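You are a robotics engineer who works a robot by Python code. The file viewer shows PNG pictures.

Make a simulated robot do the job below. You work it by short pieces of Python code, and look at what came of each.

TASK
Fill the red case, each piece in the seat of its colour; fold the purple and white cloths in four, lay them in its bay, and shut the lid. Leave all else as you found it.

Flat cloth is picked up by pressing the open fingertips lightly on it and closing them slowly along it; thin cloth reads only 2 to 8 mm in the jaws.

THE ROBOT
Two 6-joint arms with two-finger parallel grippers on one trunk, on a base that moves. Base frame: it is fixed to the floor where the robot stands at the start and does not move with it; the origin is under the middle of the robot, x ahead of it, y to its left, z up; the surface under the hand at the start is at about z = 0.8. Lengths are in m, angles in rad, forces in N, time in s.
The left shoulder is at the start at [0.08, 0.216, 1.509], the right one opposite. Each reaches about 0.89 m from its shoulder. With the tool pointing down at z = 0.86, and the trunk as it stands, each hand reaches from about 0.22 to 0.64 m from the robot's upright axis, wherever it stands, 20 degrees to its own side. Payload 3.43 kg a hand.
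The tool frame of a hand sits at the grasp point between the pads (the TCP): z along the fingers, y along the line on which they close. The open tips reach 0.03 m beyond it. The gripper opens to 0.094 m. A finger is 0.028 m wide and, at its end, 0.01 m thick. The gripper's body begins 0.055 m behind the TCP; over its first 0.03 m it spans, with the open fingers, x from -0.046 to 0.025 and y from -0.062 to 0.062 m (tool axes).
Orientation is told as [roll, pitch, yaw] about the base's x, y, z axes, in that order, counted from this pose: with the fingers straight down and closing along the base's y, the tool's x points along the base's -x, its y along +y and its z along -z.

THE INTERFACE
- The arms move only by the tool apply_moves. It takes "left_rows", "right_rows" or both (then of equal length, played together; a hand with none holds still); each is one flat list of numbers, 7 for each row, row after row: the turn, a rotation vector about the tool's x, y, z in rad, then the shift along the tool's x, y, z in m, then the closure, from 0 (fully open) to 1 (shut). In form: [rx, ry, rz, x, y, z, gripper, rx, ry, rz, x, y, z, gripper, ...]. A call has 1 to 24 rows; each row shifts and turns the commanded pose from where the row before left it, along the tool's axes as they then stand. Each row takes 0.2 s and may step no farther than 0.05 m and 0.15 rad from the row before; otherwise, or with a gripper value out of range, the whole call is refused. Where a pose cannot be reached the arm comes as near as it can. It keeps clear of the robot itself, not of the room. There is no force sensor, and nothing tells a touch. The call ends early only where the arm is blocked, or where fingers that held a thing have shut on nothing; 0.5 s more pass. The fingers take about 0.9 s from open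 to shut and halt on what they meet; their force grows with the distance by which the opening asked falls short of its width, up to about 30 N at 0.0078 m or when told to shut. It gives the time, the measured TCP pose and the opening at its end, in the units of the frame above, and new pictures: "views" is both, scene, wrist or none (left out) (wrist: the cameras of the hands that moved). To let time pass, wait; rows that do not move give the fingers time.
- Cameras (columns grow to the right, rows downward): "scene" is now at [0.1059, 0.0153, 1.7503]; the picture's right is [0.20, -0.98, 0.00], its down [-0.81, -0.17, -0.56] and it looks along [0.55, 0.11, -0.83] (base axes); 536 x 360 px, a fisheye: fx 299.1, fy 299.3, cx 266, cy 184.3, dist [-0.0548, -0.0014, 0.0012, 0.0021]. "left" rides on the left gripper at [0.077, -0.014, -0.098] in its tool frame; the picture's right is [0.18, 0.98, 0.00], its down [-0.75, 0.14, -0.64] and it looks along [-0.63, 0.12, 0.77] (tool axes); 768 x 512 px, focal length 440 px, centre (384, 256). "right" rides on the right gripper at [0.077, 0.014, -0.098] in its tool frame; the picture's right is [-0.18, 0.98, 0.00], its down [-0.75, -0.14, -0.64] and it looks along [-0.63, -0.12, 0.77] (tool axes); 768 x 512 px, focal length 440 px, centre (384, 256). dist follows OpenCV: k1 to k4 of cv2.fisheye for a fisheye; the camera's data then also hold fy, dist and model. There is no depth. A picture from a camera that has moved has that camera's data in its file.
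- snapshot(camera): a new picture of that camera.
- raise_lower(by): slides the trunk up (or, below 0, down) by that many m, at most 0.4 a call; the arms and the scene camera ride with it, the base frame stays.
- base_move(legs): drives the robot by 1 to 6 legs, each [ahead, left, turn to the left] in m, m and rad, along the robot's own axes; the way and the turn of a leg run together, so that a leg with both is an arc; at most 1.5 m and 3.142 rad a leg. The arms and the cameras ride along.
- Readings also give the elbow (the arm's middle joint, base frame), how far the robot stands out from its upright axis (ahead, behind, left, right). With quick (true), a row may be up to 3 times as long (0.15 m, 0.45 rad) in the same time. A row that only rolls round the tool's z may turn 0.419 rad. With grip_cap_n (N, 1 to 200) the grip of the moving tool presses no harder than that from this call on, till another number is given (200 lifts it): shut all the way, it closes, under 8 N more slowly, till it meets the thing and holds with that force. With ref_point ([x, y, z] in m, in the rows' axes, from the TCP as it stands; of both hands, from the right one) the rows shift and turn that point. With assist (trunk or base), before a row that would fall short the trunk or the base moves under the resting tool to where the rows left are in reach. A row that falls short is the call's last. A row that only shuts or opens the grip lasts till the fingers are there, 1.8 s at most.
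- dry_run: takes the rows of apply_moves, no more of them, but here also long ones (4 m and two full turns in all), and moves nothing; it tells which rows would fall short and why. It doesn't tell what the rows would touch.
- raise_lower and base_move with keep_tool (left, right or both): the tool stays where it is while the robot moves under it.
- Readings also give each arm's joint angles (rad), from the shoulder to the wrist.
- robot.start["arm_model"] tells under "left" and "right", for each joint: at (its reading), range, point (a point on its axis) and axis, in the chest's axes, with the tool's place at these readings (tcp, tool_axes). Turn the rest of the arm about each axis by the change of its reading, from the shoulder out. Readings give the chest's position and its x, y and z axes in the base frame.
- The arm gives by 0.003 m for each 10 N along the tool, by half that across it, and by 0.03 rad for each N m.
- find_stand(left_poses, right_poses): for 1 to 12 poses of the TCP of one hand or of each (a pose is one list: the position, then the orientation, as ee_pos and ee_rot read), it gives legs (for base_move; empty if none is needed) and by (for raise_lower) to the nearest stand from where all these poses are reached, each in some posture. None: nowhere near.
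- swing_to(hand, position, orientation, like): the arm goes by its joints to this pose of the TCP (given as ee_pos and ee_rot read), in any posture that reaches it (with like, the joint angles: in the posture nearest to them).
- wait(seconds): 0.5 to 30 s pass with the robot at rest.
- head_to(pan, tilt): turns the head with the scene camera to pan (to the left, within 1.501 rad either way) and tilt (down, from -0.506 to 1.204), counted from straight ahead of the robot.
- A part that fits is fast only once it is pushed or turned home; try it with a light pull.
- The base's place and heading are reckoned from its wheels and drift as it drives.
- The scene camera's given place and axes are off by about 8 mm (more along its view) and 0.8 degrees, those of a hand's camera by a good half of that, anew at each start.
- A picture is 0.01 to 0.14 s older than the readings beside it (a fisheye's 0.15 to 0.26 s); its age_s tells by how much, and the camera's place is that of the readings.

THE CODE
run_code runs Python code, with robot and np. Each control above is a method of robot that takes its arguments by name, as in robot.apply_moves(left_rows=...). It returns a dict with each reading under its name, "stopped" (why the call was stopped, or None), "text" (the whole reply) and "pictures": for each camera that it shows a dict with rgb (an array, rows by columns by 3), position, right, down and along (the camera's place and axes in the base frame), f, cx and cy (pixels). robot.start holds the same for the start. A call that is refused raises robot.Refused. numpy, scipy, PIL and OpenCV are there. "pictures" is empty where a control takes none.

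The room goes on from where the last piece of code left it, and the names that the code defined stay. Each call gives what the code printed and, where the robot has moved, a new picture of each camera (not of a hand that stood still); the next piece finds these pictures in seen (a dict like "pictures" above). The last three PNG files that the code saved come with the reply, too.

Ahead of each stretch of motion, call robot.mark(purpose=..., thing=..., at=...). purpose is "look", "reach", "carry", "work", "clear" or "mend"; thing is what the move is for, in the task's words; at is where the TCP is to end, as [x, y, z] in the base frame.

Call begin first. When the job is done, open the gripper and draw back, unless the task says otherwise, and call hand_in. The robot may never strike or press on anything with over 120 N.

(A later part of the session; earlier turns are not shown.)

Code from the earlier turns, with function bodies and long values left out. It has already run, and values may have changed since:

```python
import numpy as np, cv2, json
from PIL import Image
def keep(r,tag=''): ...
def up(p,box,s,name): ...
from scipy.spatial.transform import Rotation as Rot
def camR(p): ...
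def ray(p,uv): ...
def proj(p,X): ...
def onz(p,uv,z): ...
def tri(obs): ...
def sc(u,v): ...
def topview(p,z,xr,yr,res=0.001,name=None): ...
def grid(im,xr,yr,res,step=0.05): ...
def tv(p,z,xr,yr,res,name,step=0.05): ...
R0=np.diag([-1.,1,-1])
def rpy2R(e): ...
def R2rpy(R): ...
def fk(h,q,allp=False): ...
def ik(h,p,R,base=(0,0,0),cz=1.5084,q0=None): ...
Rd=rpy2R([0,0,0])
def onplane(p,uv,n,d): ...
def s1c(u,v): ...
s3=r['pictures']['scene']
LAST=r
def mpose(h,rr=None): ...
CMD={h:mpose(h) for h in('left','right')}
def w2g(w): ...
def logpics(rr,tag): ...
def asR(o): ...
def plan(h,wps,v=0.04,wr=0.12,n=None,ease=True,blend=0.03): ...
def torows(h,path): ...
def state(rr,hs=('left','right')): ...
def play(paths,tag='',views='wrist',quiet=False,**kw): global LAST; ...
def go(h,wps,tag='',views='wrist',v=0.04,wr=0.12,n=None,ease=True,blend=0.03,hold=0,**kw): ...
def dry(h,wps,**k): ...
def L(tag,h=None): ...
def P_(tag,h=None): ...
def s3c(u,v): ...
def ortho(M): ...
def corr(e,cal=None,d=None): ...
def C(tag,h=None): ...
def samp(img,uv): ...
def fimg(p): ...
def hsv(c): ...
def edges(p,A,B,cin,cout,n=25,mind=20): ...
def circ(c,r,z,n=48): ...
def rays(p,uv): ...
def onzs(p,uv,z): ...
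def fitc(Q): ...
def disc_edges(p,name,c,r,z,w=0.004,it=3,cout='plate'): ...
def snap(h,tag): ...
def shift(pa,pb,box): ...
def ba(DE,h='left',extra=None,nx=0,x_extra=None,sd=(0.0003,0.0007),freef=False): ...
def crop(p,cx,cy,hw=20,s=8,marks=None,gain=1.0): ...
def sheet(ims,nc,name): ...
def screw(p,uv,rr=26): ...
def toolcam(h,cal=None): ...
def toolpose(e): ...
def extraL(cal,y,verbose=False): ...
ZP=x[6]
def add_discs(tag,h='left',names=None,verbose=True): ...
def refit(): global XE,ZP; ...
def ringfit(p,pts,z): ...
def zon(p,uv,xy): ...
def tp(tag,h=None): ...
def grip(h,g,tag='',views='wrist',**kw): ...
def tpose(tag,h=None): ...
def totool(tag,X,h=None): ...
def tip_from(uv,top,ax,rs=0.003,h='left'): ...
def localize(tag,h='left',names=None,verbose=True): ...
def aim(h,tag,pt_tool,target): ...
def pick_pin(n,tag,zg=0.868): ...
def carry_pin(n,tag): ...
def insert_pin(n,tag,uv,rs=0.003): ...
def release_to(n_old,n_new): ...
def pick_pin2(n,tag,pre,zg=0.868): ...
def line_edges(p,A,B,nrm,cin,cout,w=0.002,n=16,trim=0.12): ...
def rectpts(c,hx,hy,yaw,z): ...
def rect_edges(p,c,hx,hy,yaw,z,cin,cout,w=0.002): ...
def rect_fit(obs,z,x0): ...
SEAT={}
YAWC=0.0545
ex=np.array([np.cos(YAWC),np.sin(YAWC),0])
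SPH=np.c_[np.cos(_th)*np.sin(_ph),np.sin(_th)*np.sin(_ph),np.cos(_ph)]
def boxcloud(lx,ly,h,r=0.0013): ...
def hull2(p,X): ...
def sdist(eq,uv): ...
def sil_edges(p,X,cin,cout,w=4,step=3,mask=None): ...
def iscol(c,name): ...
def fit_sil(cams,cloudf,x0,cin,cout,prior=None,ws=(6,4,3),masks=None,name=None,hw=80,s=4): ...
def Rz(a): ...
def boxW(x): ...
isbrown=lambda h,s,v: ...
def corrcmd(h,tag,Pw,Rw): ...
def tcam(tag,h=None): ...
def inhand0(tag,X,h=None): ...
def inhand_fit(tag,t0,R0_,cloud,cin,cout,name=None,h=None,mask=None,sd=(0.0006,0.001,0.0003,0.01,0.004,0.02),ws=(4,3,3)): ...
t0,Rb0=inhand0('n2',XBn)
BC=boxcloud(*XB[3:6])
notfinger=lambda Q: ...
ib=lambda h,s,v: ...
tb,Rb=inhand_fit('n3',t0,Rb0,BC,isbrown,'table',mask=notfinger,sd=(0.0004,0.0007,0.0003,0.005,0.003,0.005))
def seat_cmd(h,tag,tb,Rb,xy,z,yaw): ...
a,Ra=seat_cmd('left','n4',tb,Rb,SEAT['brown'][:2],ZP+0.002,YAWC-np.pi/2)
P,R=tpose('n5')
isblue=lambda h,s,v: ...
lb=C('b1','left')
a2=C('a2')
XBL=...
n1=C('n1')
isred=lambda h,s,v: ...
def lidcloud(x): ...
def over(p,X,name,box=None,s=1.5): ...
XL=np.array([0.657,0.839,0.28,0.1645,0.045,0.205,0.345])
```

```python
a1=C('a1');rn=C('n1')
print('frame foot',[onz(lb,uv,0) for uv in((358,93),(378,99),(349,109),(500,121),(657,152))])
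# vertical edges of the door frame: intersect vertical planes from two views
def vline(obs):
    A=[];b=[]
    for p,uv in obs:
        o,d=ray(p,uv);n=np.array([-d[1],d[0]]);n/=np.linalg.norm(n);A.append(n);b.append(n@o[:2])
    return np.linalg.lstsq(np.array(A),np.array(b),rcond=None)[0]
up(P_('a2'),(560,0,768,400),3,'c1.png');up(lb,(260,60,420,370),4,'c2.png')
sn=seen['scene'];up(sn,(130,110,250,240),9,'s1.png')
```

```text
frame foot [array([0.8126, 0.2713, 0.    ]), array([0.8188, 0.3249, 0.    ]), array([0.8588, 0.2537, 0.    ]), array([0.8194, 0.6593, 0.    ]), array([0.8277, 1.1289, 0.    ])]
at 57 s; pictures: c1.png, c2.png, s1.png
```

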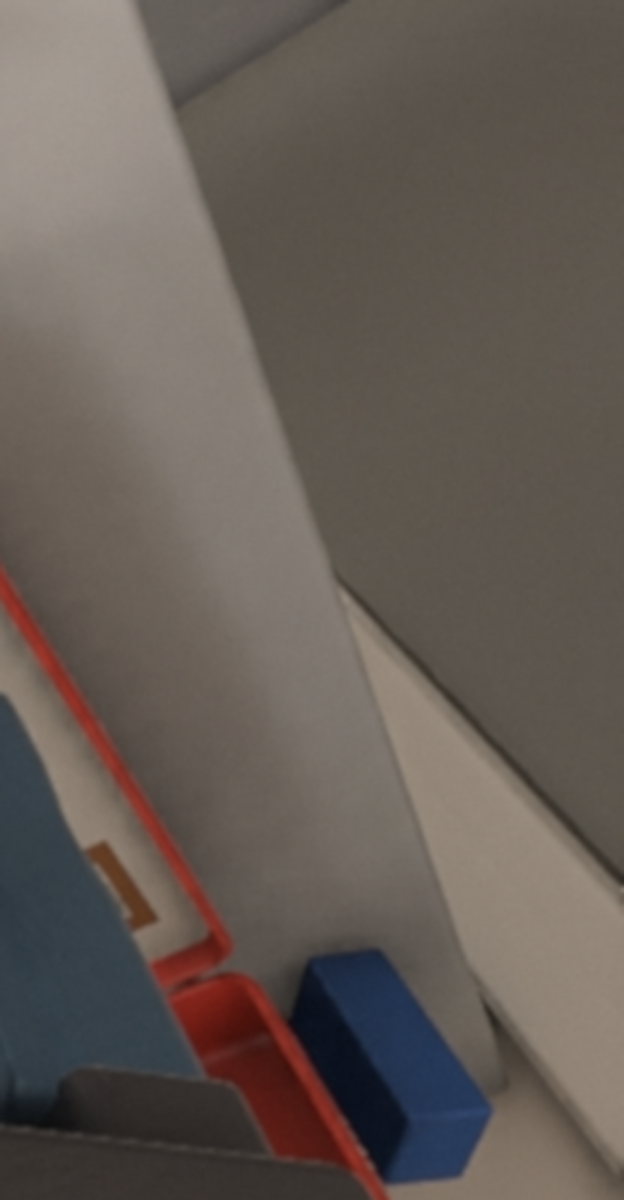

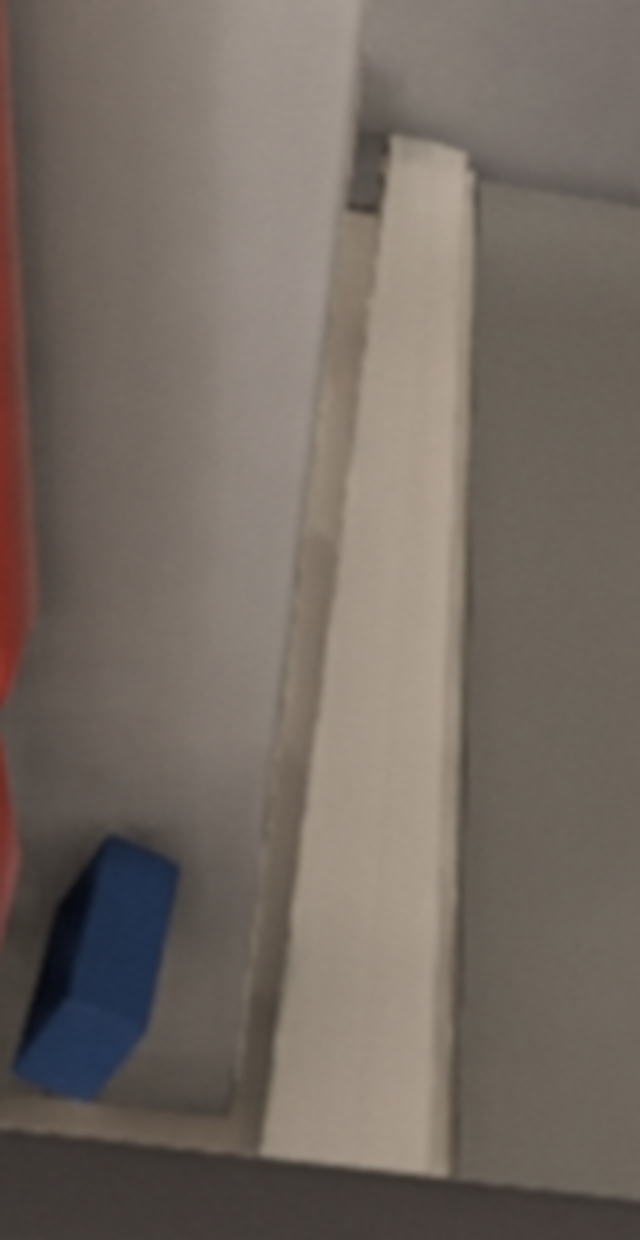

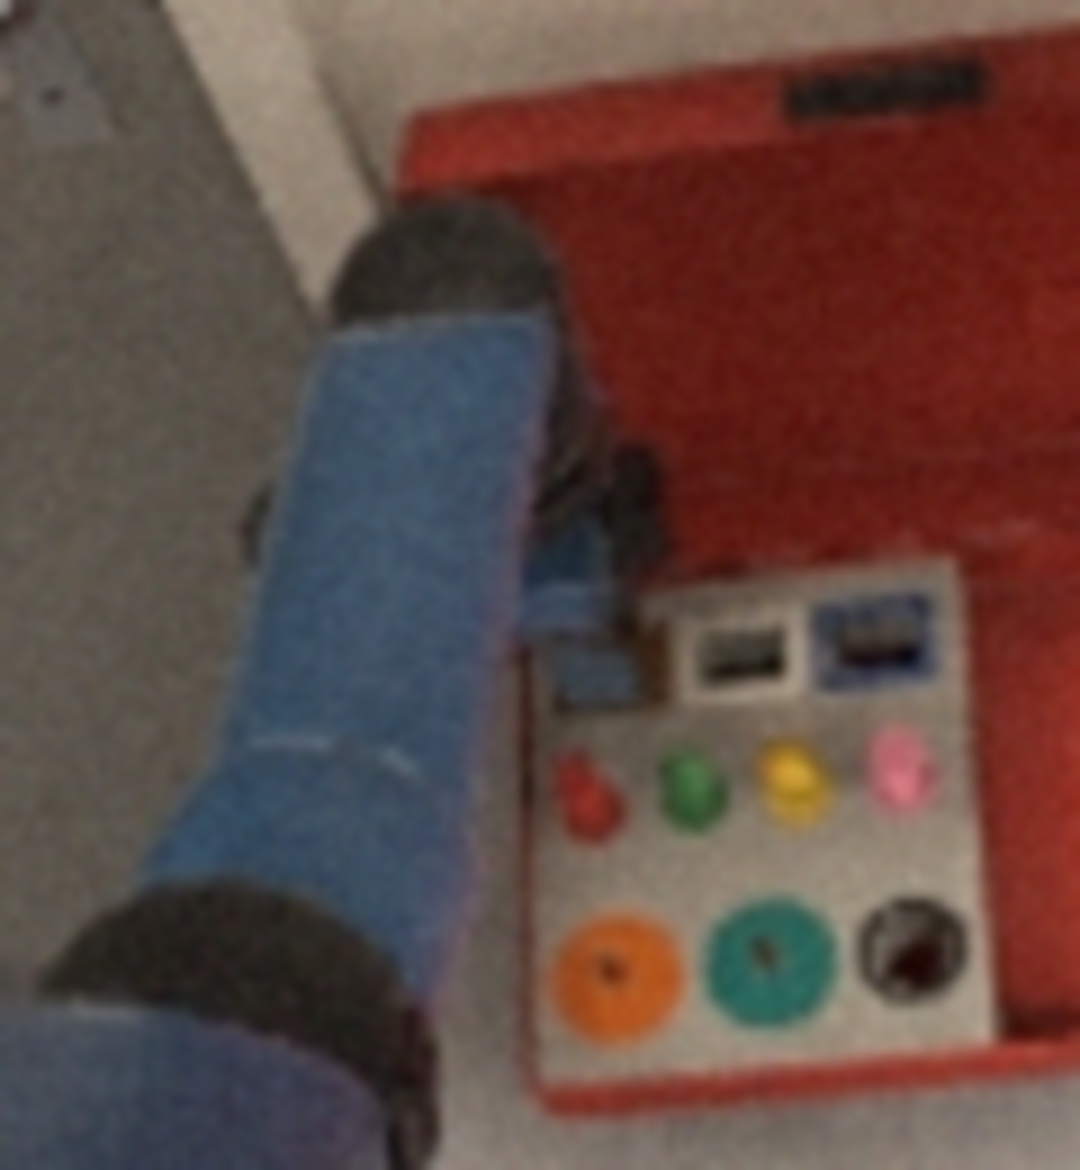

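```python
def boxpts(lo,hi,st=0.006):
    g=[np.linspace(a,b,max(2,int(np.ceil((b-a)/st))+1)) for a,b in zip(lo,hi)]
    return np.array(np.meshgrid(*g,indexing='ij')).reshape(3,-1).T
def cylpts(r,z0,z1,st=0.008):
    return np.vstack([circ((0,0),r,z,32) for z in np.arange(z0,z1+1e-6,st)])
def handpts(h,w):
    sy=-1 if h=='left' else 1;hw=max(0.047,w/2+0.016)
    parts={'finger':np.vstack([boxpts((-0.014,s*w/2,0.01),(0.014,s*(w/2+0.01),0.03)) if s>0 else boxpts((-0.014,-w/2-0.01,0.01),(0.014,-w/2,0.03)) for s in(-1,1)]+[boxpts((-0.016,w/2,-0.055),(0.016,w/2+0.017,0.01)),boxpts((-0.016,-w/2-0.017,-0.055),(0.016,-w/2,0.01))]),
    'body':boxpts((-0.046,-hw,-0.085),(0.025,hw,-0.055)),'neck':cylpts(0.048,-0.15,-0.085),'wrist':np.vstack([cylpts(0.038,-0.205,-0.15),SPH*0.039+[0,0,-0.205]]),
    'cam':np.vstack([SPH*0.024+[0.085,sy*0.0143,-0.108],boxpts((0.03,-0.015,-0.135),(0.085,0.015,-0.115))])}
    return parts
def sdbox(X,c,Rb,half):
    q=np.abs((X-c)@Rb)-half;return np.linalg.norm(np.maximum(q,0),axis=1)+np.minimum(q.max(1),0)
def lidbox(ang=0.28):
    hx,hz,_,yl,dep,ln,wd=XL;u=np.array([np.sin(ang),0,np.cos(ang)]);n=np.array([np.cos(ang),0,-np.sin(ang)])
    return Rz(YAWC)@(np.array([hx,yl-wd/2,hz])+n*dep/2+u*ln/2),Rz(YAWC)@np.c_[n,[0,1,0],u],np.array([dep/2,wd/2,ln/2])
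OBS={'lid':lidbox(),'case':(Rz(YAWC)@np.array([0.552,-0.008,0.819]),Rz(YAWC),np.array([0.104,0.173,0.019])),
'wall':(np.array([0.93,0,1]),np.eye(3),np.array([0.1,2,1])),'frame':(np.array([0.863,0.3,1]),np.eye(3),np.array([0.05,0.032,1])),'door':(np.array([0.87,0.7,1]),np.eye(3),np.array([0.05,0.4,1])),
'table':(np.array([0.563,-0.13,0.78]),np.eye(3),np.array([0.257,0.39,0.02]))}
def clearance(h,P,R,w,skip=(),thr=0.03):
    out={}
    for pn,X in handpts(h,w).items():
        Xw=X@R.T+P
        for on,o in OBS.items():
            if on in skip: continue
            d=sdbox(Xw,*o).min()
            if d<thr: out[pn+'/'+on]=round(d*1000)
    return out
def Rtilt(yaw,th): return Rz(yaw)@Rot.from_euler('y',-th).as_matrix()@R0
yawB=XBL[2]-np.pi/2
for th in np.radians([20,23,26,30]):
  for du in(0,0.004):
    R=Rtilt(yawB,th);u=-np.array([np.cos(yawB),np.sin(yawB),0]);P=np.array([XBL[0],XBL[1],0.849])+u*du-0.018*R[:,2]
    print(round(np.degrees(th)),du,P,clearance('left',P,R,0.05),[round(ik('left',P,R,(bx,-0.07,0),cz)[1],3) for bx,cz in((0.09,1.35),(0.1,1.33),(0.11,1.36))])
for xx in(0.76,0.82): print('handle',onplane(s3,(136,119),[1,0,0],xx),onplane(s3,(101,127),[1,0,0],xx))
xr=(-0.1,0.45);yr=(-0.35,0.4)
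sheet([grid(topview(C(t),0.3,xr,yr,0.001),xr,yr,0.001) for t in('a2','a3s','y1','ya')],2,'t0.png')
r2=C('r2');print('orange',[onz(r2,(381.5,217.5),z) for z in(0.81,0.82)],'white',[onz(r2,uv,0.8) for uv in((236,122),(270,120),(276,138))])
```

```text
20 0 [0.7319 0.2276 0.8659] {'finger/lid': 14, 'body/lid': 2, 'body/frame': 20, 'neck/lid': 8, 'neck/frame': 13, 'neck/door': 26, 'wrist/frame': 15, 'wrist/door': 24, 'cam/frame': 19, 'cam/door': 25} [np.float64(0.0), np.float64(0.0), np.float64(0.0)]
20 0.004 [0.7335 0.2313 0.8659] {'finger/lid': 18, 'body/lid': 6, 'body/frame': 17, 'neck/lid': 11, 'neck/wall': 29, 'neck/frame': 12, 'neck/door': 23, 'wrist/frame': 13, 'wrist/door': 22, 'cam/frame': 18, 'cam/door': 23} [np.float64(0.0), np.float64(0.0), np.float64(0.0)]
23 0 [0.7322 0.2284 0.8656] {'finger/lid': 14, 'body/lid': 6, 'body/frame': 17, 'neck/lid': 13, 'neck/wall': 27, 'neck/frame': 10, 'neck/door': 21, 'wrist/wall': 27, 'wrist/frame': 10, 'wrist/door': 17, 'cam/frame': 18, 'cam/door': 22} [np.float64(0.0), np.float64(0.0), np.float64(0.0)]
23 0.004 [0.7338 0.2321 0.8656] {'finger/lid': 18, 'body/lid': 10, 'body/frame': 14, 'neck/lid': 17, 'neck/wall': 26, 'neck/frame': 9, 'neck/door': 18, 'wrist/wall': 26, 'wrist/frame': 9, 'wrist/door': 16, 'cam/frame': 18, 'cam/door': 21} [np.float64(0.0), np.float64(0.0), np.float64(0.0)]
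26 0 [0.7326 0.2292 0.8652] {'finger/lid': 13, 'body/lid': 10, 'body/frame': 14, 'neck/lid': 19, 'neck/wall': 24, 'neck/frame': 7, 'neck/door': 16, 'wrist/wall': 23, 'wrist/frame': 6, 'wrist/door': 13, 'cam/frame': 18, 'cam/door': 20} [np.float64(0.005), np.float64(0.0), np.float64(0.0)]
26 0.004 [0.7341 0.2329 0.8652] {'finger/lid': 17, 'finger/frame': 30, 'body/lid': 14, 'body/wall': 29, 'body/frame': 12, 'neck/lid': 23, 'neck/wall': 23, 'neck/frame': 6, 'neck/door': 14, 'wrist/wall': 22, 'wrist/frame': 5, 'wrist/door': 12, 'cam/wall': 29, 'cam/frame': 18, 'cam/door': 19} [np.float64(0.007), np.float64(0.0), np.float64(0.0)]
30 0 [0.733  0.2302 0.8646] {'finger/lid': 13, 'finger/frame': 30, 'body/lid': 16, 'body/wall': 29, 'body/frame': 12, 'neck/lid': 27, 'neck/wall': 20, 'neck/frame': 3, 'neck/door': 11, 'wrist/wall': 18, 'wrist/frame': 1, 'wrist/door': 8, 'cam/wall': 28, 'cam/frame': 18, 'cam/door': 18} [np.float64(0.014), np.float64(0.0), np.float64(0.004)]
30 0.004 [0.7346 0.2339 0.8646] {'finger/lid': 17, 'finger/frame': 27, 'body/lid': 20, 'body/wall': 27, 'body/frame': 10, 'neck/wall': 19, 'neck/frame': 2, 'neck/door': 9, 'wrist/wall': 16, 'wrist/frame': -1, 'wrist/door': 6, 'cam/wall': 26, 'cam/frame': 18, 'cam/door': 16} [np.float64(0.016), np.float64(0.002), np.float64(0.006)]
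handle [0.76   0.3358 1.0404] [0.76   0.4867 1.0239]
handle [0.82   0.3742 0.9727] [0.82   0.5397 0.9547]
orange [array([ 0.779, -0.235,  0.81 ]), array([ 0.7721, -0.2336,  0.82  ])] white [array([ 0.6566, -0.3468,  0.8   ]), array([ 0.6606, -0.3156,  0.8   ]), array([ 0.6783, -0.3162,  0.8   ])]
at 57 s; pictures: t0.png
```

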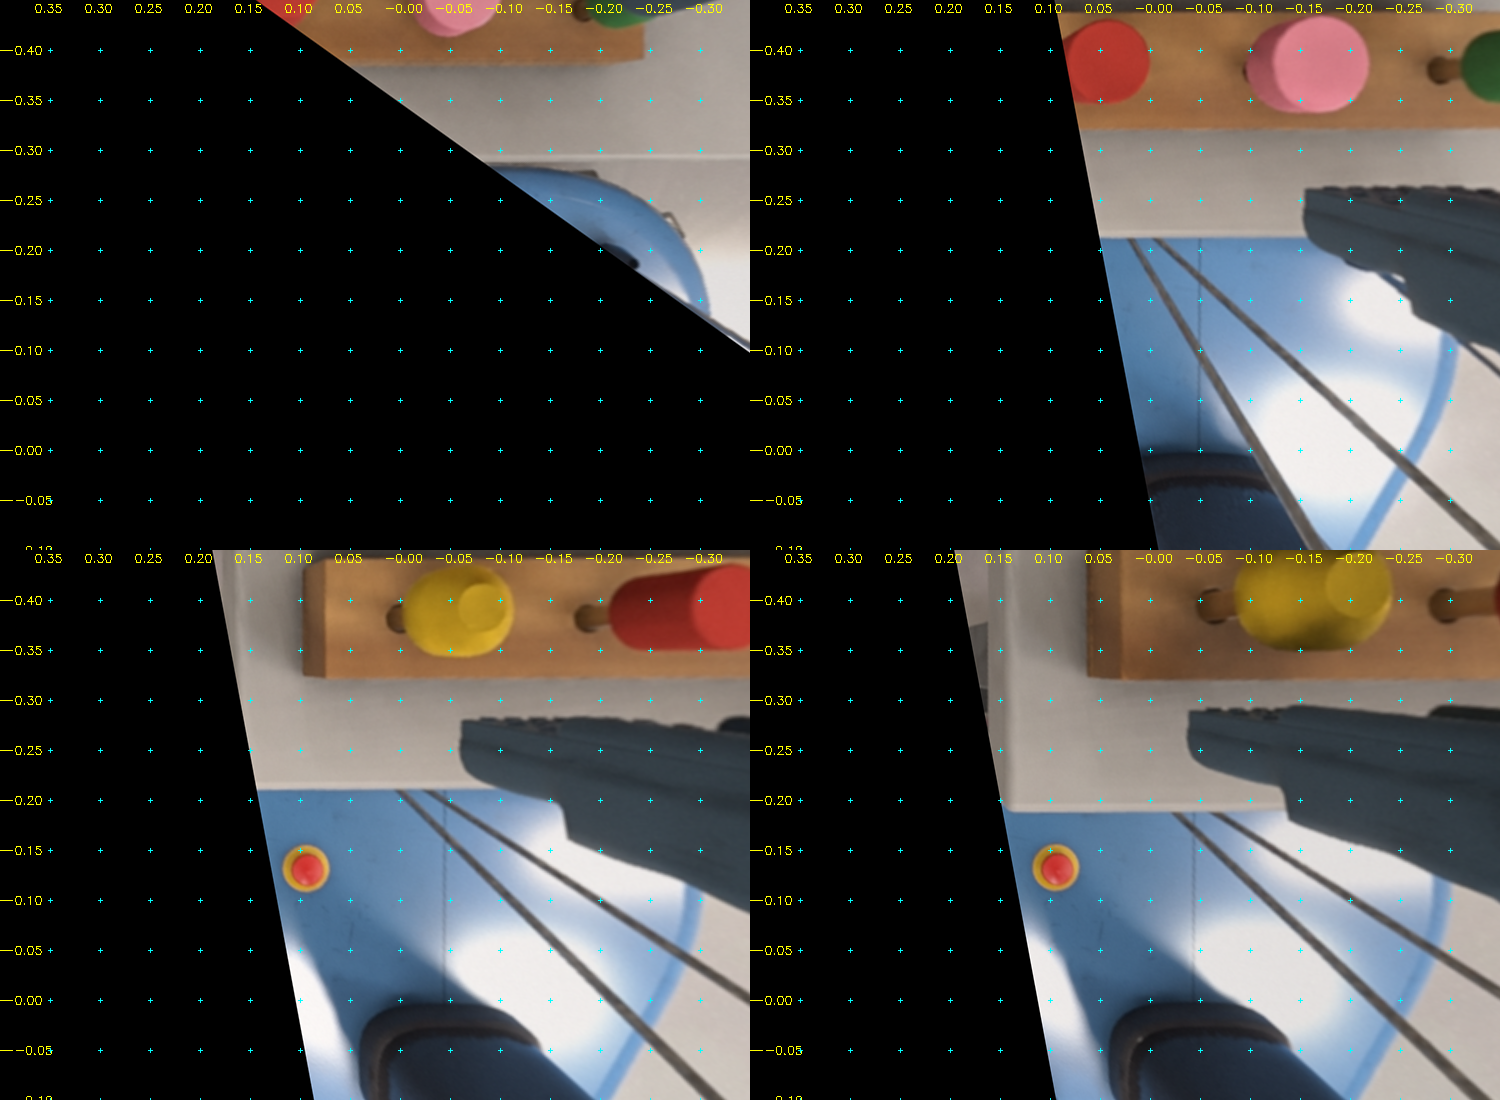

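```python
ims=[cv2.resize(P_(t)['rgb'][0:340,0:340],None,fx=1.9,fy=1.9,interpolation=cv2.INTER_CUBIC) for t in('a3s','p1','y1','ya','ga','ra')]
sheet(ims,3,'c1.png')
for t in('a3s','p1','y1','ya','ga','ra'): print(t,C(t)['position'])
```

```text
a3s [0.3449 0.2021 1.0159]
p1 [0.3435 0.1945 0.9631]
y1 [0.3437 0.2973 1.0107]
ya [0.3428 0.2955 0.9645]
ga [0.3433 0.1455 0.963 ]
ra [0.3435 0.2458 0.9639]
at 57 s; pictures: c1.png
```

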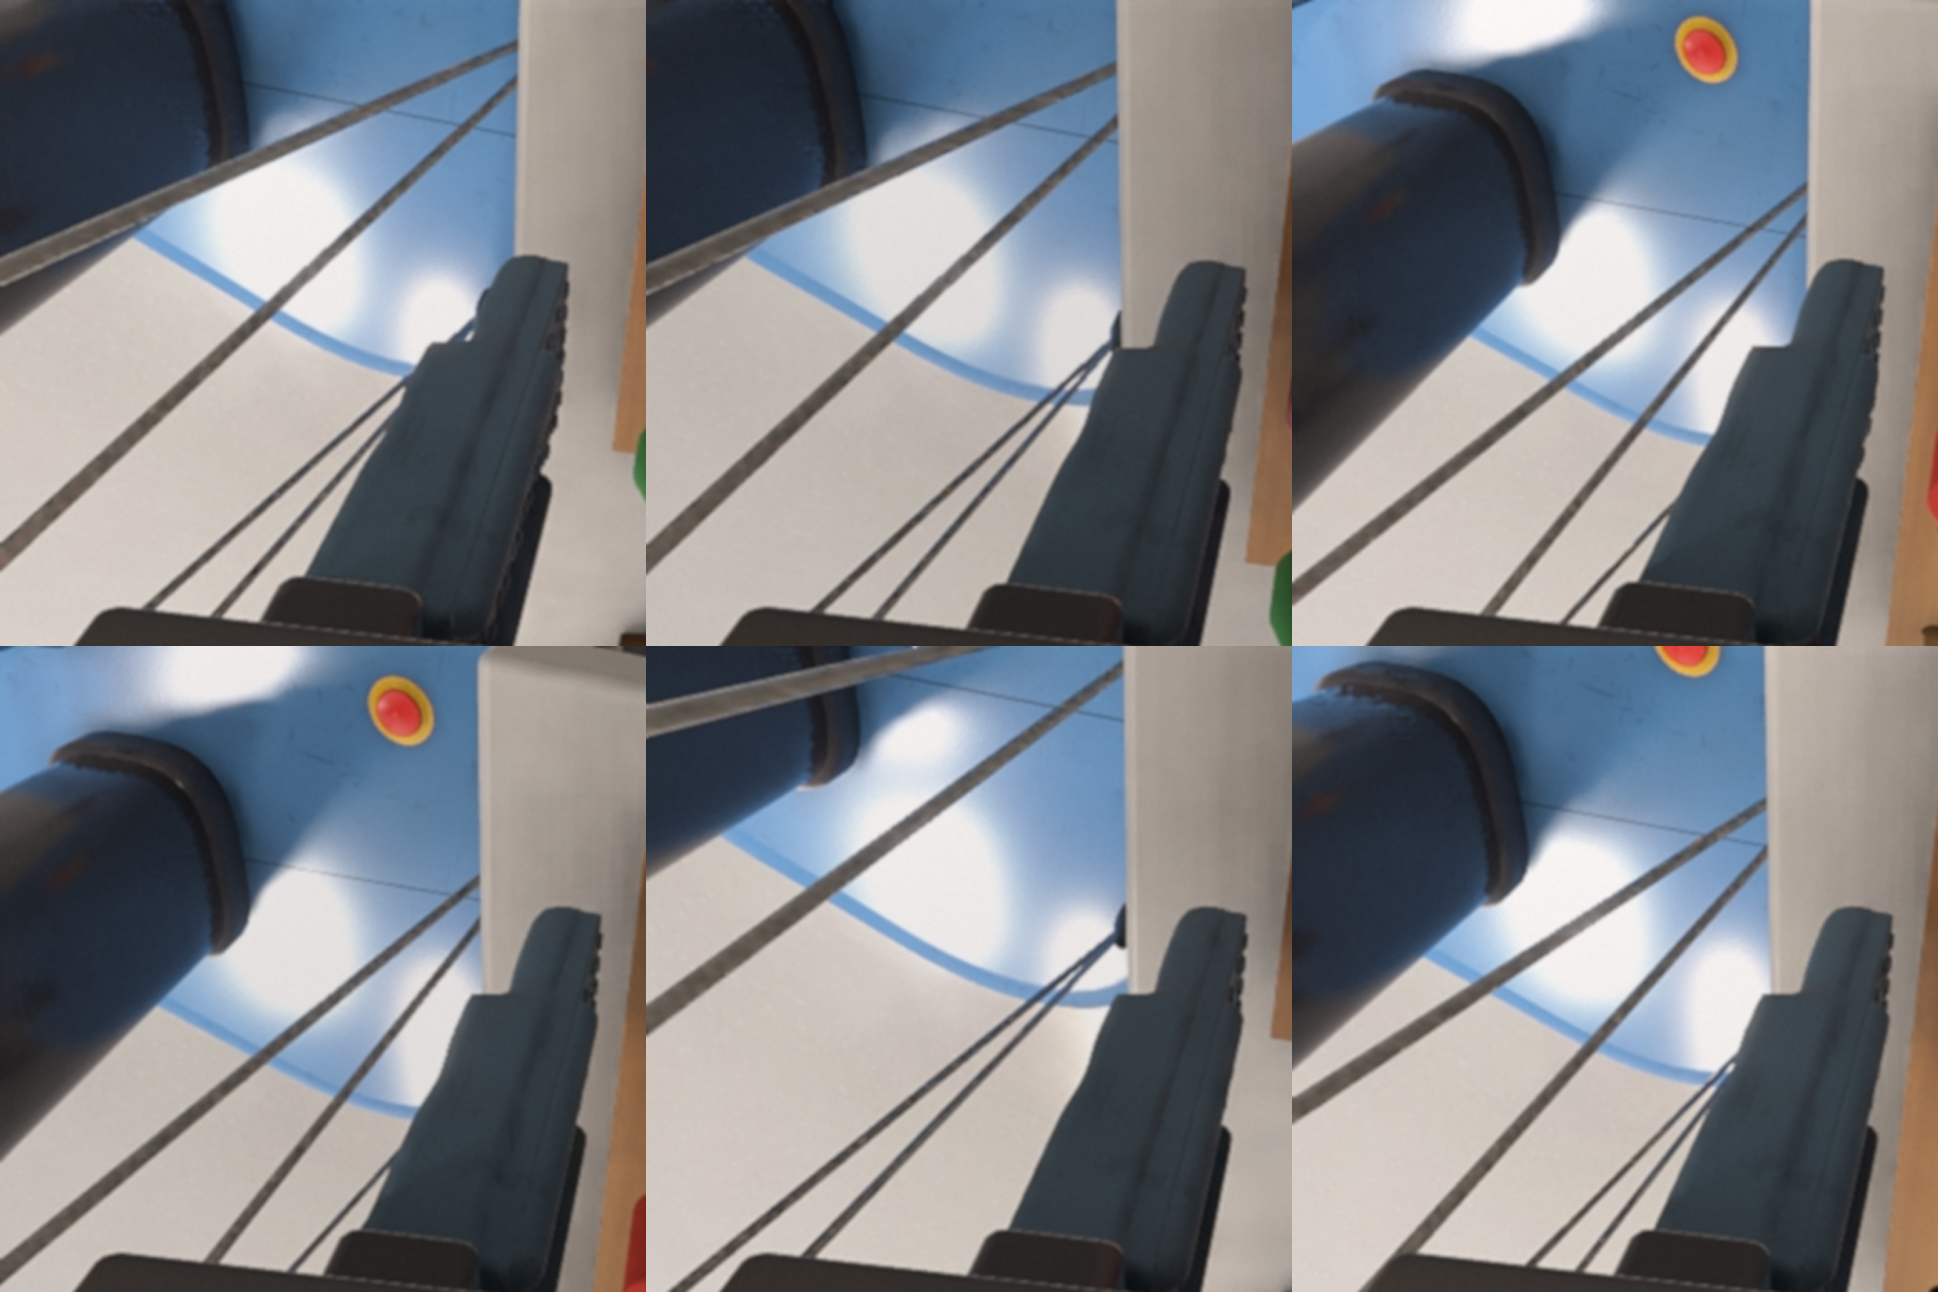

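```python
def line3d(obs,zs):
    out=[]
    for z in zs:
        A=[];b=[]
        for p,u1,u2 in obs:
            o,d1=ray(p,u1);_,d2=ray(p,u2);n=np.cross(d1,d2);n/=np.linalg.norm(n);A.append(n[:2]);b.append(n@o-n[2]*z)
        out.append(np.r_[np.linalg.lstsq(np.array(A),np.array(b),rcond=None)[0],z])
    return np.array(out)
k=1/1.9
print(line3d([(C('a3s'),(515*k,45*k),(0,270*k)),(C('y1'),(512*k,188*k),(0,588*k)),(C('ra'),(472*k,157*k),(0,465*k))],(0.3,0.6,0.78,0.9)))
print(line3d([(C('a3s'),(515*k,80*k),(0,560*k)),(C('y1'),(512*k,218*k),(198*k,612*k)),(C('ga'),(476*k,20*k),(0,375*k))],(0.3,0.6,0.78,0.9)))
thB=np.radians(22);RB=Rtilt(yawB,thB);uB=-np.array([np.cos(yawB),np.sin(yawB),0]);PB=np.array([XBL[0],XBL[1],0.849])+uB*0.003-0.018*RB[:,2]
RS=Rtilt(YAWC,thB);uS=-ex;PS=np.array([*SEAT['blue'][:2],0.854])+uS*0.003-0.018*RS[:,2]
tests=[('left',PB,RB),('left',PB+[0,0.0,0.05],RB),('left',PS,RS),('left',PS+[0,0,0.085],RS),('left',[0.6,0.29,0.95],Rtilt(-1.2,thB)),
('right',[0.775,-0.235,0.83],Rtilt(0,0.0)),('right',[0.77,-0.235,0.83],Rtilt(0,0.2)),('right',[0.483,0.156,0.86],Rtilt(0,0.2)),('right',[0.483,0.156,0.93],Rtilt(0,0.2)),('right',[0.67,-0.33,0.866],Rd),('right',[0.614,0.111,0.87],Rd),('right',[0.614,0.111,0.95],Rd)]
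for b in((0.09,-0.07),(0.10,-0.06),(0.11,-0.07)):
  for cz in(1.4,1.37,1.34):
    print(b,cz,[round(float(ik(h,P,R,(*b,0),cz)[1]),3) for h,P,R in tests])
print(clearance('left',PS,RS,0.045))
```

```text
[[0.254  0.0452 0.3   ]
 [0.1921 0.0504 0.6   ]
 [0.1549 0.0536 0.78  ]
 [0.1301 0.0557 0.9   ]]
[[ 0.255   0.0428  0.3   ]
 [ 0.2004  0.0077  0.6   ]
 [ 0.1677 -0.0134  0.78  ]
 [ 0.1459 -0.0275  0.9   ]]
(0.09, -0.07) 1.4 [0.017, 0.0, 0.0, 0.0, 0.0, 0.021, 0.0, 0.0, 0.0, 0.0, 0.0, 0.0]
(0.09, -0.07) 1.37 [0.005, 0.0, 0.0, 0.0, 0.003, 0.008, 0.0, 0.0, 0.0, 0.0, 0.0, 0.0]
(0.09, -0.07) 1.34 [0.0, 0.0, 0.0, 0.0, 0.023, 0.0, 0.0, 0.0, 0.0, 0.0, 0.0, 0.0]
(0.1, -0.06) 1.4 [0.008, 0.0, 0.0, 0.0, 0.0, 0.014, 0.0, 0.0, 0.0, 0.0, 0.0, 0.0]
(0.1, -0.06) 1.37 [0.0, 0.0, 0.0, 0.0, 0.006, 0.0, 0.0, 0.0, 0.0, 0.0, 0.0, 0.0]
(0.1, -0.06) 1.34 [0.0, 0.0, 0.0, 0.0, 0.026, 0.0, 0.0, 0.0, 0.0, 0.0, 0.0, 0.0]
(0.11, -0.07) 1.4 [0.003, 0.0, 0.0, 0.0, 0.0, 0.007, 0.0, 0.0, 0.0, 0.0, 0.0, 0.0]
(0.11, -0.07) 1.37 [0.0, 0.0, 0.0, 0.0, 0.01, 0.0, 0.0, 0.0, 0.0, 0.0, 0.0, 0.0]
(0.11, -0.07) 1.34 [0.0, 0.0, 0.0, 0.0, 0.03, 0.0, 0.0, 0.0, 0.0, 0.0, 0.0, 0.0]
{'finger/lid': 25, 'finger/case': 0}
at 57 s; pictures: none, as the robot has not moved
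```

```python
c=CMD['left'][0].copy()
robot.mark(purpose='clear',thing='brown block',at=[float(c[0]),float(c[1]),0.92])
grip('left',w2g(0.034),views='none',quiet=True)
robot.mark(purpose='reach',thing='blue block',at=list(map(float,PB)))
SB=np.array([0.635,0.295,0.915])
wl=[([c[0]-0.002,c[1],0.905],None),([0.603,0.19,0.915],None),([0.605,0.26,0.915],Rtilt(-1.75,0.25),w2g(0.05)),(SB,RB,w2g(0.054))]
pl=plan('left',wl,v=0.03,blend=0.012)
for P,R,g in pl: print(P,clearance('left',P,R,0.094*(1-g),thr=0.02),round(ik('left',P,R,(0.04,-0.06,0),1.5084)[1],3))
print([round(ik('left',SB,RB,(0.11,-0.07,0),cz)[1],3) for cz in(1.5,1.375)])
pr=plan('right',[([0.55,-0.315,1.06],[0,0,0],w2g(0.06))],n=len(pl))
print(ik('right',[0.55,-0.315,1.06],Rd,(0.04,-0.06,0),1.5084))
```

```text
[0.6108 0.1625 0.8845] {'finger/lid': 14, 'finger/case': 16, 'body/lid': 19} 0.0
[0.6078 0.1703 0.9073] {} 0.0
[0.6034 0.1951 0.9147] {} 0.0
[0.6038 0.2184 0.915 ] {} 0.0
[0.6045 0.2416 0.915 ] {} 0.0
[0.6082 0.2629 0.915 ] {} 0.0
[0.6207 0.2783 0.915 ] {} 0.0
[0.6305 0.2897 0.915 ] {} 0.014
[0.635 0.295 0.915] {} 0.022
[np.float64(0.0), np.float64(0.013)]
(array([ 0.0913,  0.2561,  0.    ,  1.7408, -0.0001, -1.9971, -0.0912]), np.float64(7.45661757847502e-07))
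at 58 s; pictures: scene, left
```

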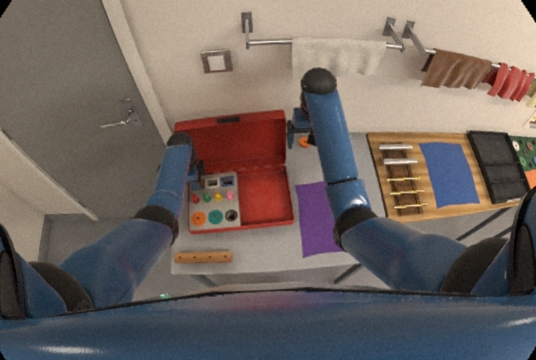

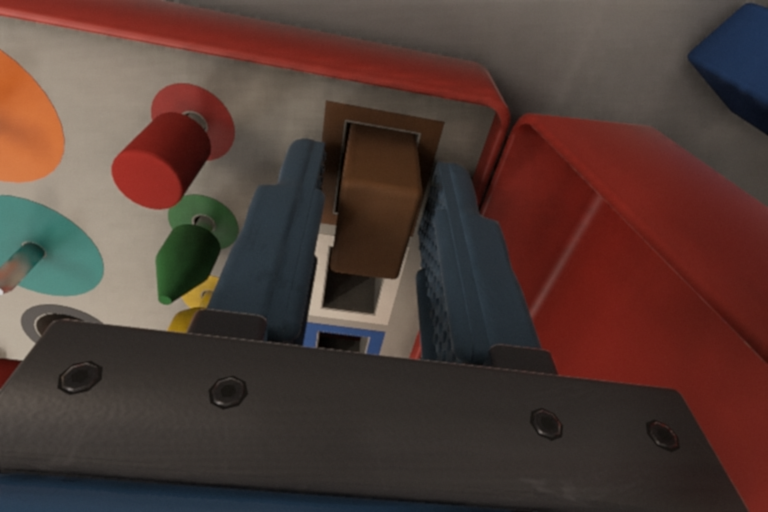

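```python
SB=np.array([0.60,0.295,0.895])
print([round(ik('left',SB,RB,(0.04,-0.06,0),1.5084)[1],3)],[round(ik('left',SB+[0.07,-0.01,0],RB,(0.11,-0.07,0),cz)[1],3) for cz in(1.5084,1.44,1.375)],clearance('left',SB+[0.07,-0.01,0],RB,0.054,thr=0.06))
wl=[([c[0]-0.002,c[1],0.907],None),([0.603,0.19,0.915],None),([0.60,0.25,0.912],Rtilt(-1.75,0.2),w2g(0.05)),(SB,RB,w2g(0.054))]
pl=plan('left',wl,v=0.03,blend=0.012)
pr=plan('right',[([0.55,-0.315,1.06],[0,0,0],w2g(0.06))],n=len(pl))
bad=[1 for P,R,g in pl if ik('left',P,R,(0.04,-0.06,0),1.5084)[1]>0.001]
if not bad: rr=play({'left':pl,'right':pr},'s1')
```

```text
[np.float64(0.01)] [np.float64(0.01), np.float64(0.0), np.float64(0.0)] {'finger/lid': 45, 'body/lid': 43}
at 58 s; pictures: none, as the robot has not moved
```

```python
SB=np.array([0.583,0.292,0.90])
print([round(ik('left',SB,RB,(0.04,-0.06,0),1.5084)[1],3)],[round(ik('left',SB+[0.07,-0.01,0],RB,(0.11,-0.07,0),cz)[1],3) for cz in(1.5084,1.44,1.375)],clearance('left',SB+[0.07,-0.01,0],RB,0.054,thr=0.06))
wl=[([c[0]-0.002,c[1],0.907],None),([0.60,0.19,0.915],None),([0.59,0.25,0.912],Rtilt(-1.75,0.2),w2g(0.05)),(SB,RB,w2g(0.054))]
pl=plan('left',wl,v=0.03,blend=0.012)
pr=plan('right',[([0.55,-0.315,1.06],[0,0,0],w2g(0.06))],n=len(pl))
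bad=[1 for P,R,g in pl if ik('left',P,R,(0.04,-0.06,0),1.5084)[1]>0.001]
if not bad: rr=play({'left':pl,'right':pr},'s1')
```

```text
[np.float64(0.0)] [np.float64(0.0), np.float64(0.0), np.float64(0.0)] {'finger/lid': 43, 'body/lid': 41}
left pos [0.5831 0.2923 0.9006] rot [0.0, -0.386, -1.974] w 0.0533 | meas-cmd mm [0.1 0.3 0.6] rot [-0.002  0.001  0.002] q [0.401, 0.686, 0.0, 0.475, 0.267, -1.447, -2.445]
right pos [ 0.5497 -0.3149  1.0597] rot [0.0, -0.002, -0.005] w 0.0612 | meas-cmd mm [-0.3  0.1 -0.3] rot [-0.    -0.002 -0.005] q [0.087, 0.255, 0.0, 1.742, 0.0, -1.997, -0.086]
t 60.6 chest [0.0402, -0.0602, 1.5084] stopped None
at 61 s; pictures: scene, right, left
```

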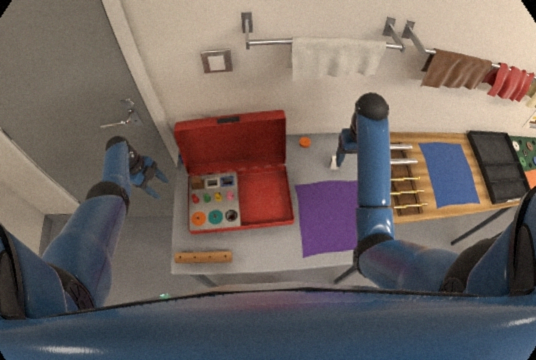

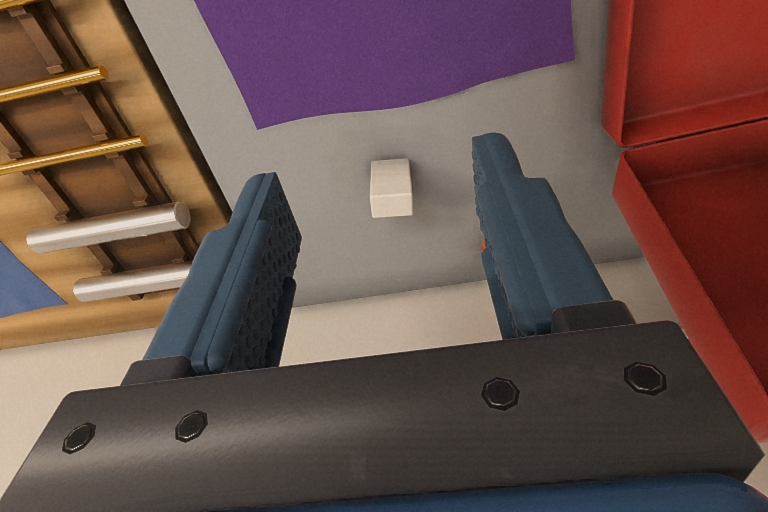

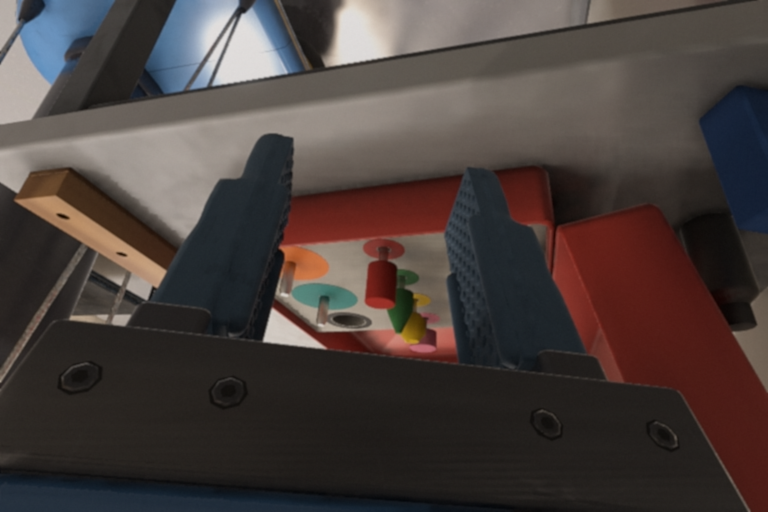

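```python
localize('s1','left')
up(P_('s1','left'),(600,60,768,380),3.5,'c1.png')
s4=seen['scene']
robot.mark(purpose='reach',thing='blue block',at=list(map(float,SB+[0.07,-0.01,0])))
def resync(rr):
    global LAST
    LAST=rr
    for h in('left','right'):
        P,R=mpose(h,rr);CMD[h]=(P,R)
rr=robot.base_move(legs=[[0.07,-0.01,0.0]]);print(rr['text']);resync(rr);keep(rr,'b2')
snap('left','s2');snap('right','s2')
```

```text
loc s1 {'orange': 20, 'red': 32} [ 0.24 -0.18 -0.37  0.68 -0.14  0.18]
clock: 62.1
left_ee_pos: [0.6512, 0.2826, 0.9016]
left_ee_rot: [0.002, -0.384, -1.974]
left_width: 0.0533
left_joint angles: [0.401, 0.686, 0.0, 0.475, 0.265, -1.447, -2.443]
left_elbow: [0.428, 0.246, 1.252]
right_ee_pos: [0.6174, -0.3251, 1.0609]
right_ee_rot: [0.0, -0.003, -0.005]
right_width: 0.0612
right_joint angles: [0.089, 0.255, 0.0, 1.742, 0.0, -1.997, -0.087]
right_elbow: [0.316, -0.298, 1.167]
trunk travel left (down, up): [-0.84, 0.0]
robot x, y, heading: [0.1106, -0.0724, -0.005]
stands out: [0.63, 0.41, 0.49, 0.36]
chest position: [0.1068, -0.0695, 1.5085]
chest axes: [[1.0, -0.0029, 0.0022], [0.0029, 1.0, -0.0005], [-0.0022, 0.0005, 1.0]]
head pan, tilt: [-0.049, 1.098]
at 62 s; pictures: scene, right, left, c1.png
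```

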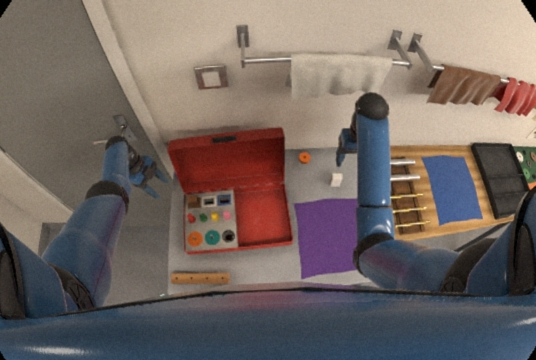

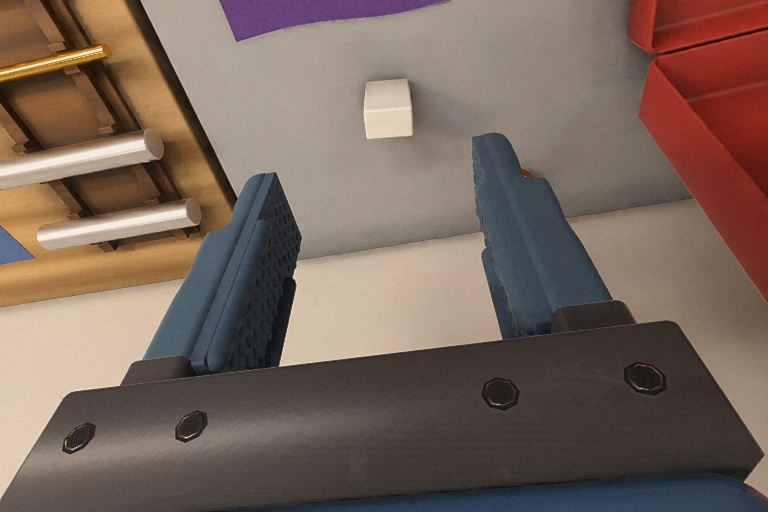

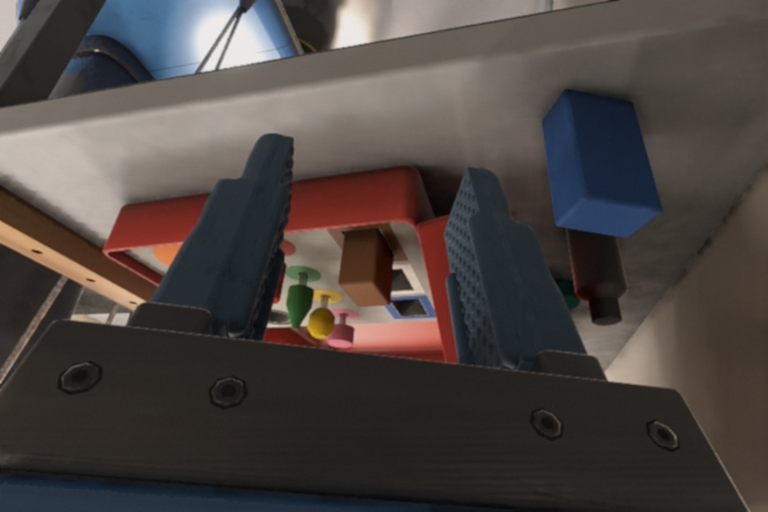

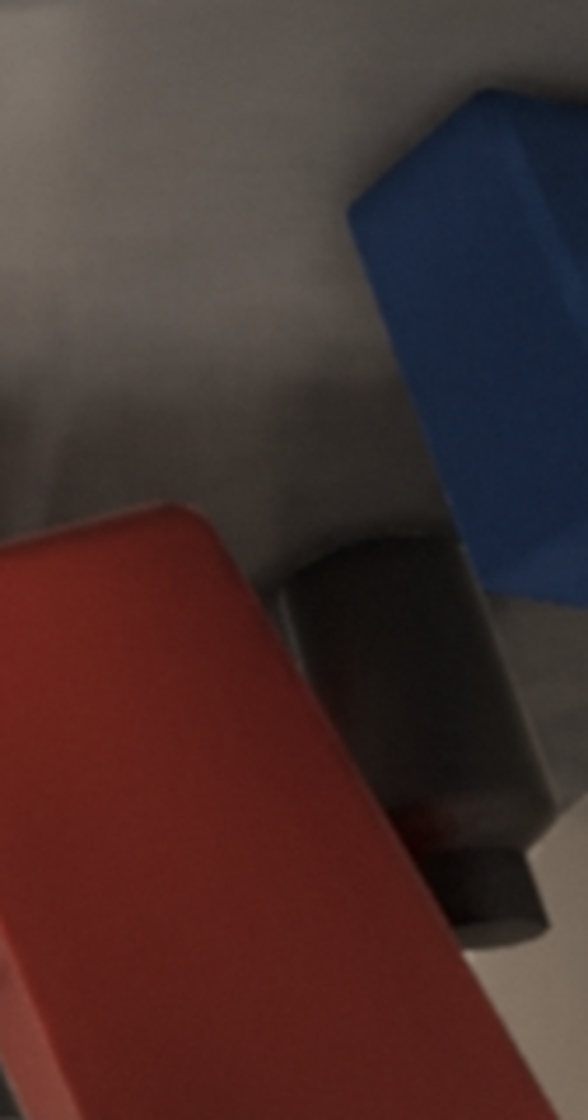

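```python
rr=robot.raise_lower(by=-0.13,keep_tool='left');print(rr['text']);resync(rr)
snap('left','s3');snap('right','s3');s5=keep(robot.snapshot(camera='scene'),'s3')['pictures']['scene']
p=C('s3','left')
XBL2=fit_sil([p],lambda y:boxW([y[0],y[1],y[2],*XBL[3:]]),XBL[:3],isblue,lambda h,s,v:s<0.4,name='c1.png',hw=100,s=4)
up(P_('s3','left'),(520,200,660,360),7,'c2.png')
```

```text
clock: 64.5
left_ee_pos: [0.6538, 0.2821, 0.9009]
left_ee_rot: [0.0, -0.384, -1.974]
left_width: 0.0533
left_joint angles: [0.401, 0.529, 0.0, 1.176, 0.288, -1.972, -2.295]
left_elbow: [0.389, 0.229, 1.085]
right_ee_pos: [0.6205, -0.3253, 0.9296]
right_ee_rot: [0.0, 0.0, -0.005]
right_width: 0.0612
right_joint angles: [0.089, 0.257, 0.0, 1.738, 0.0, -1.993, -0.086]
right_elbow: [0.317, -0.298, 1.038]
trunk travel left (down, up): [-0.71, 0.13]
robot x, y, heading: [0.111, -0.0725, -0.005]
stands out: [0.63, 0.41, 0.49, 0.36]
chest position: [0.1107, -0.0701, 1.3791]
chest axes: [[1.0, -0.003, -0.0003], [0.003, 1.0, -0.0001], [0.0003, 0.0001, 1.0]]
head pan, tilt: [-0.049, 1.1]
fit [ 0.7295  0.222  -0.4402] +- [0.0001 0.0001 0.0075] [(108, 0.31)]
at 65 s; pictures: scene, right, c1.png, c2.png
```

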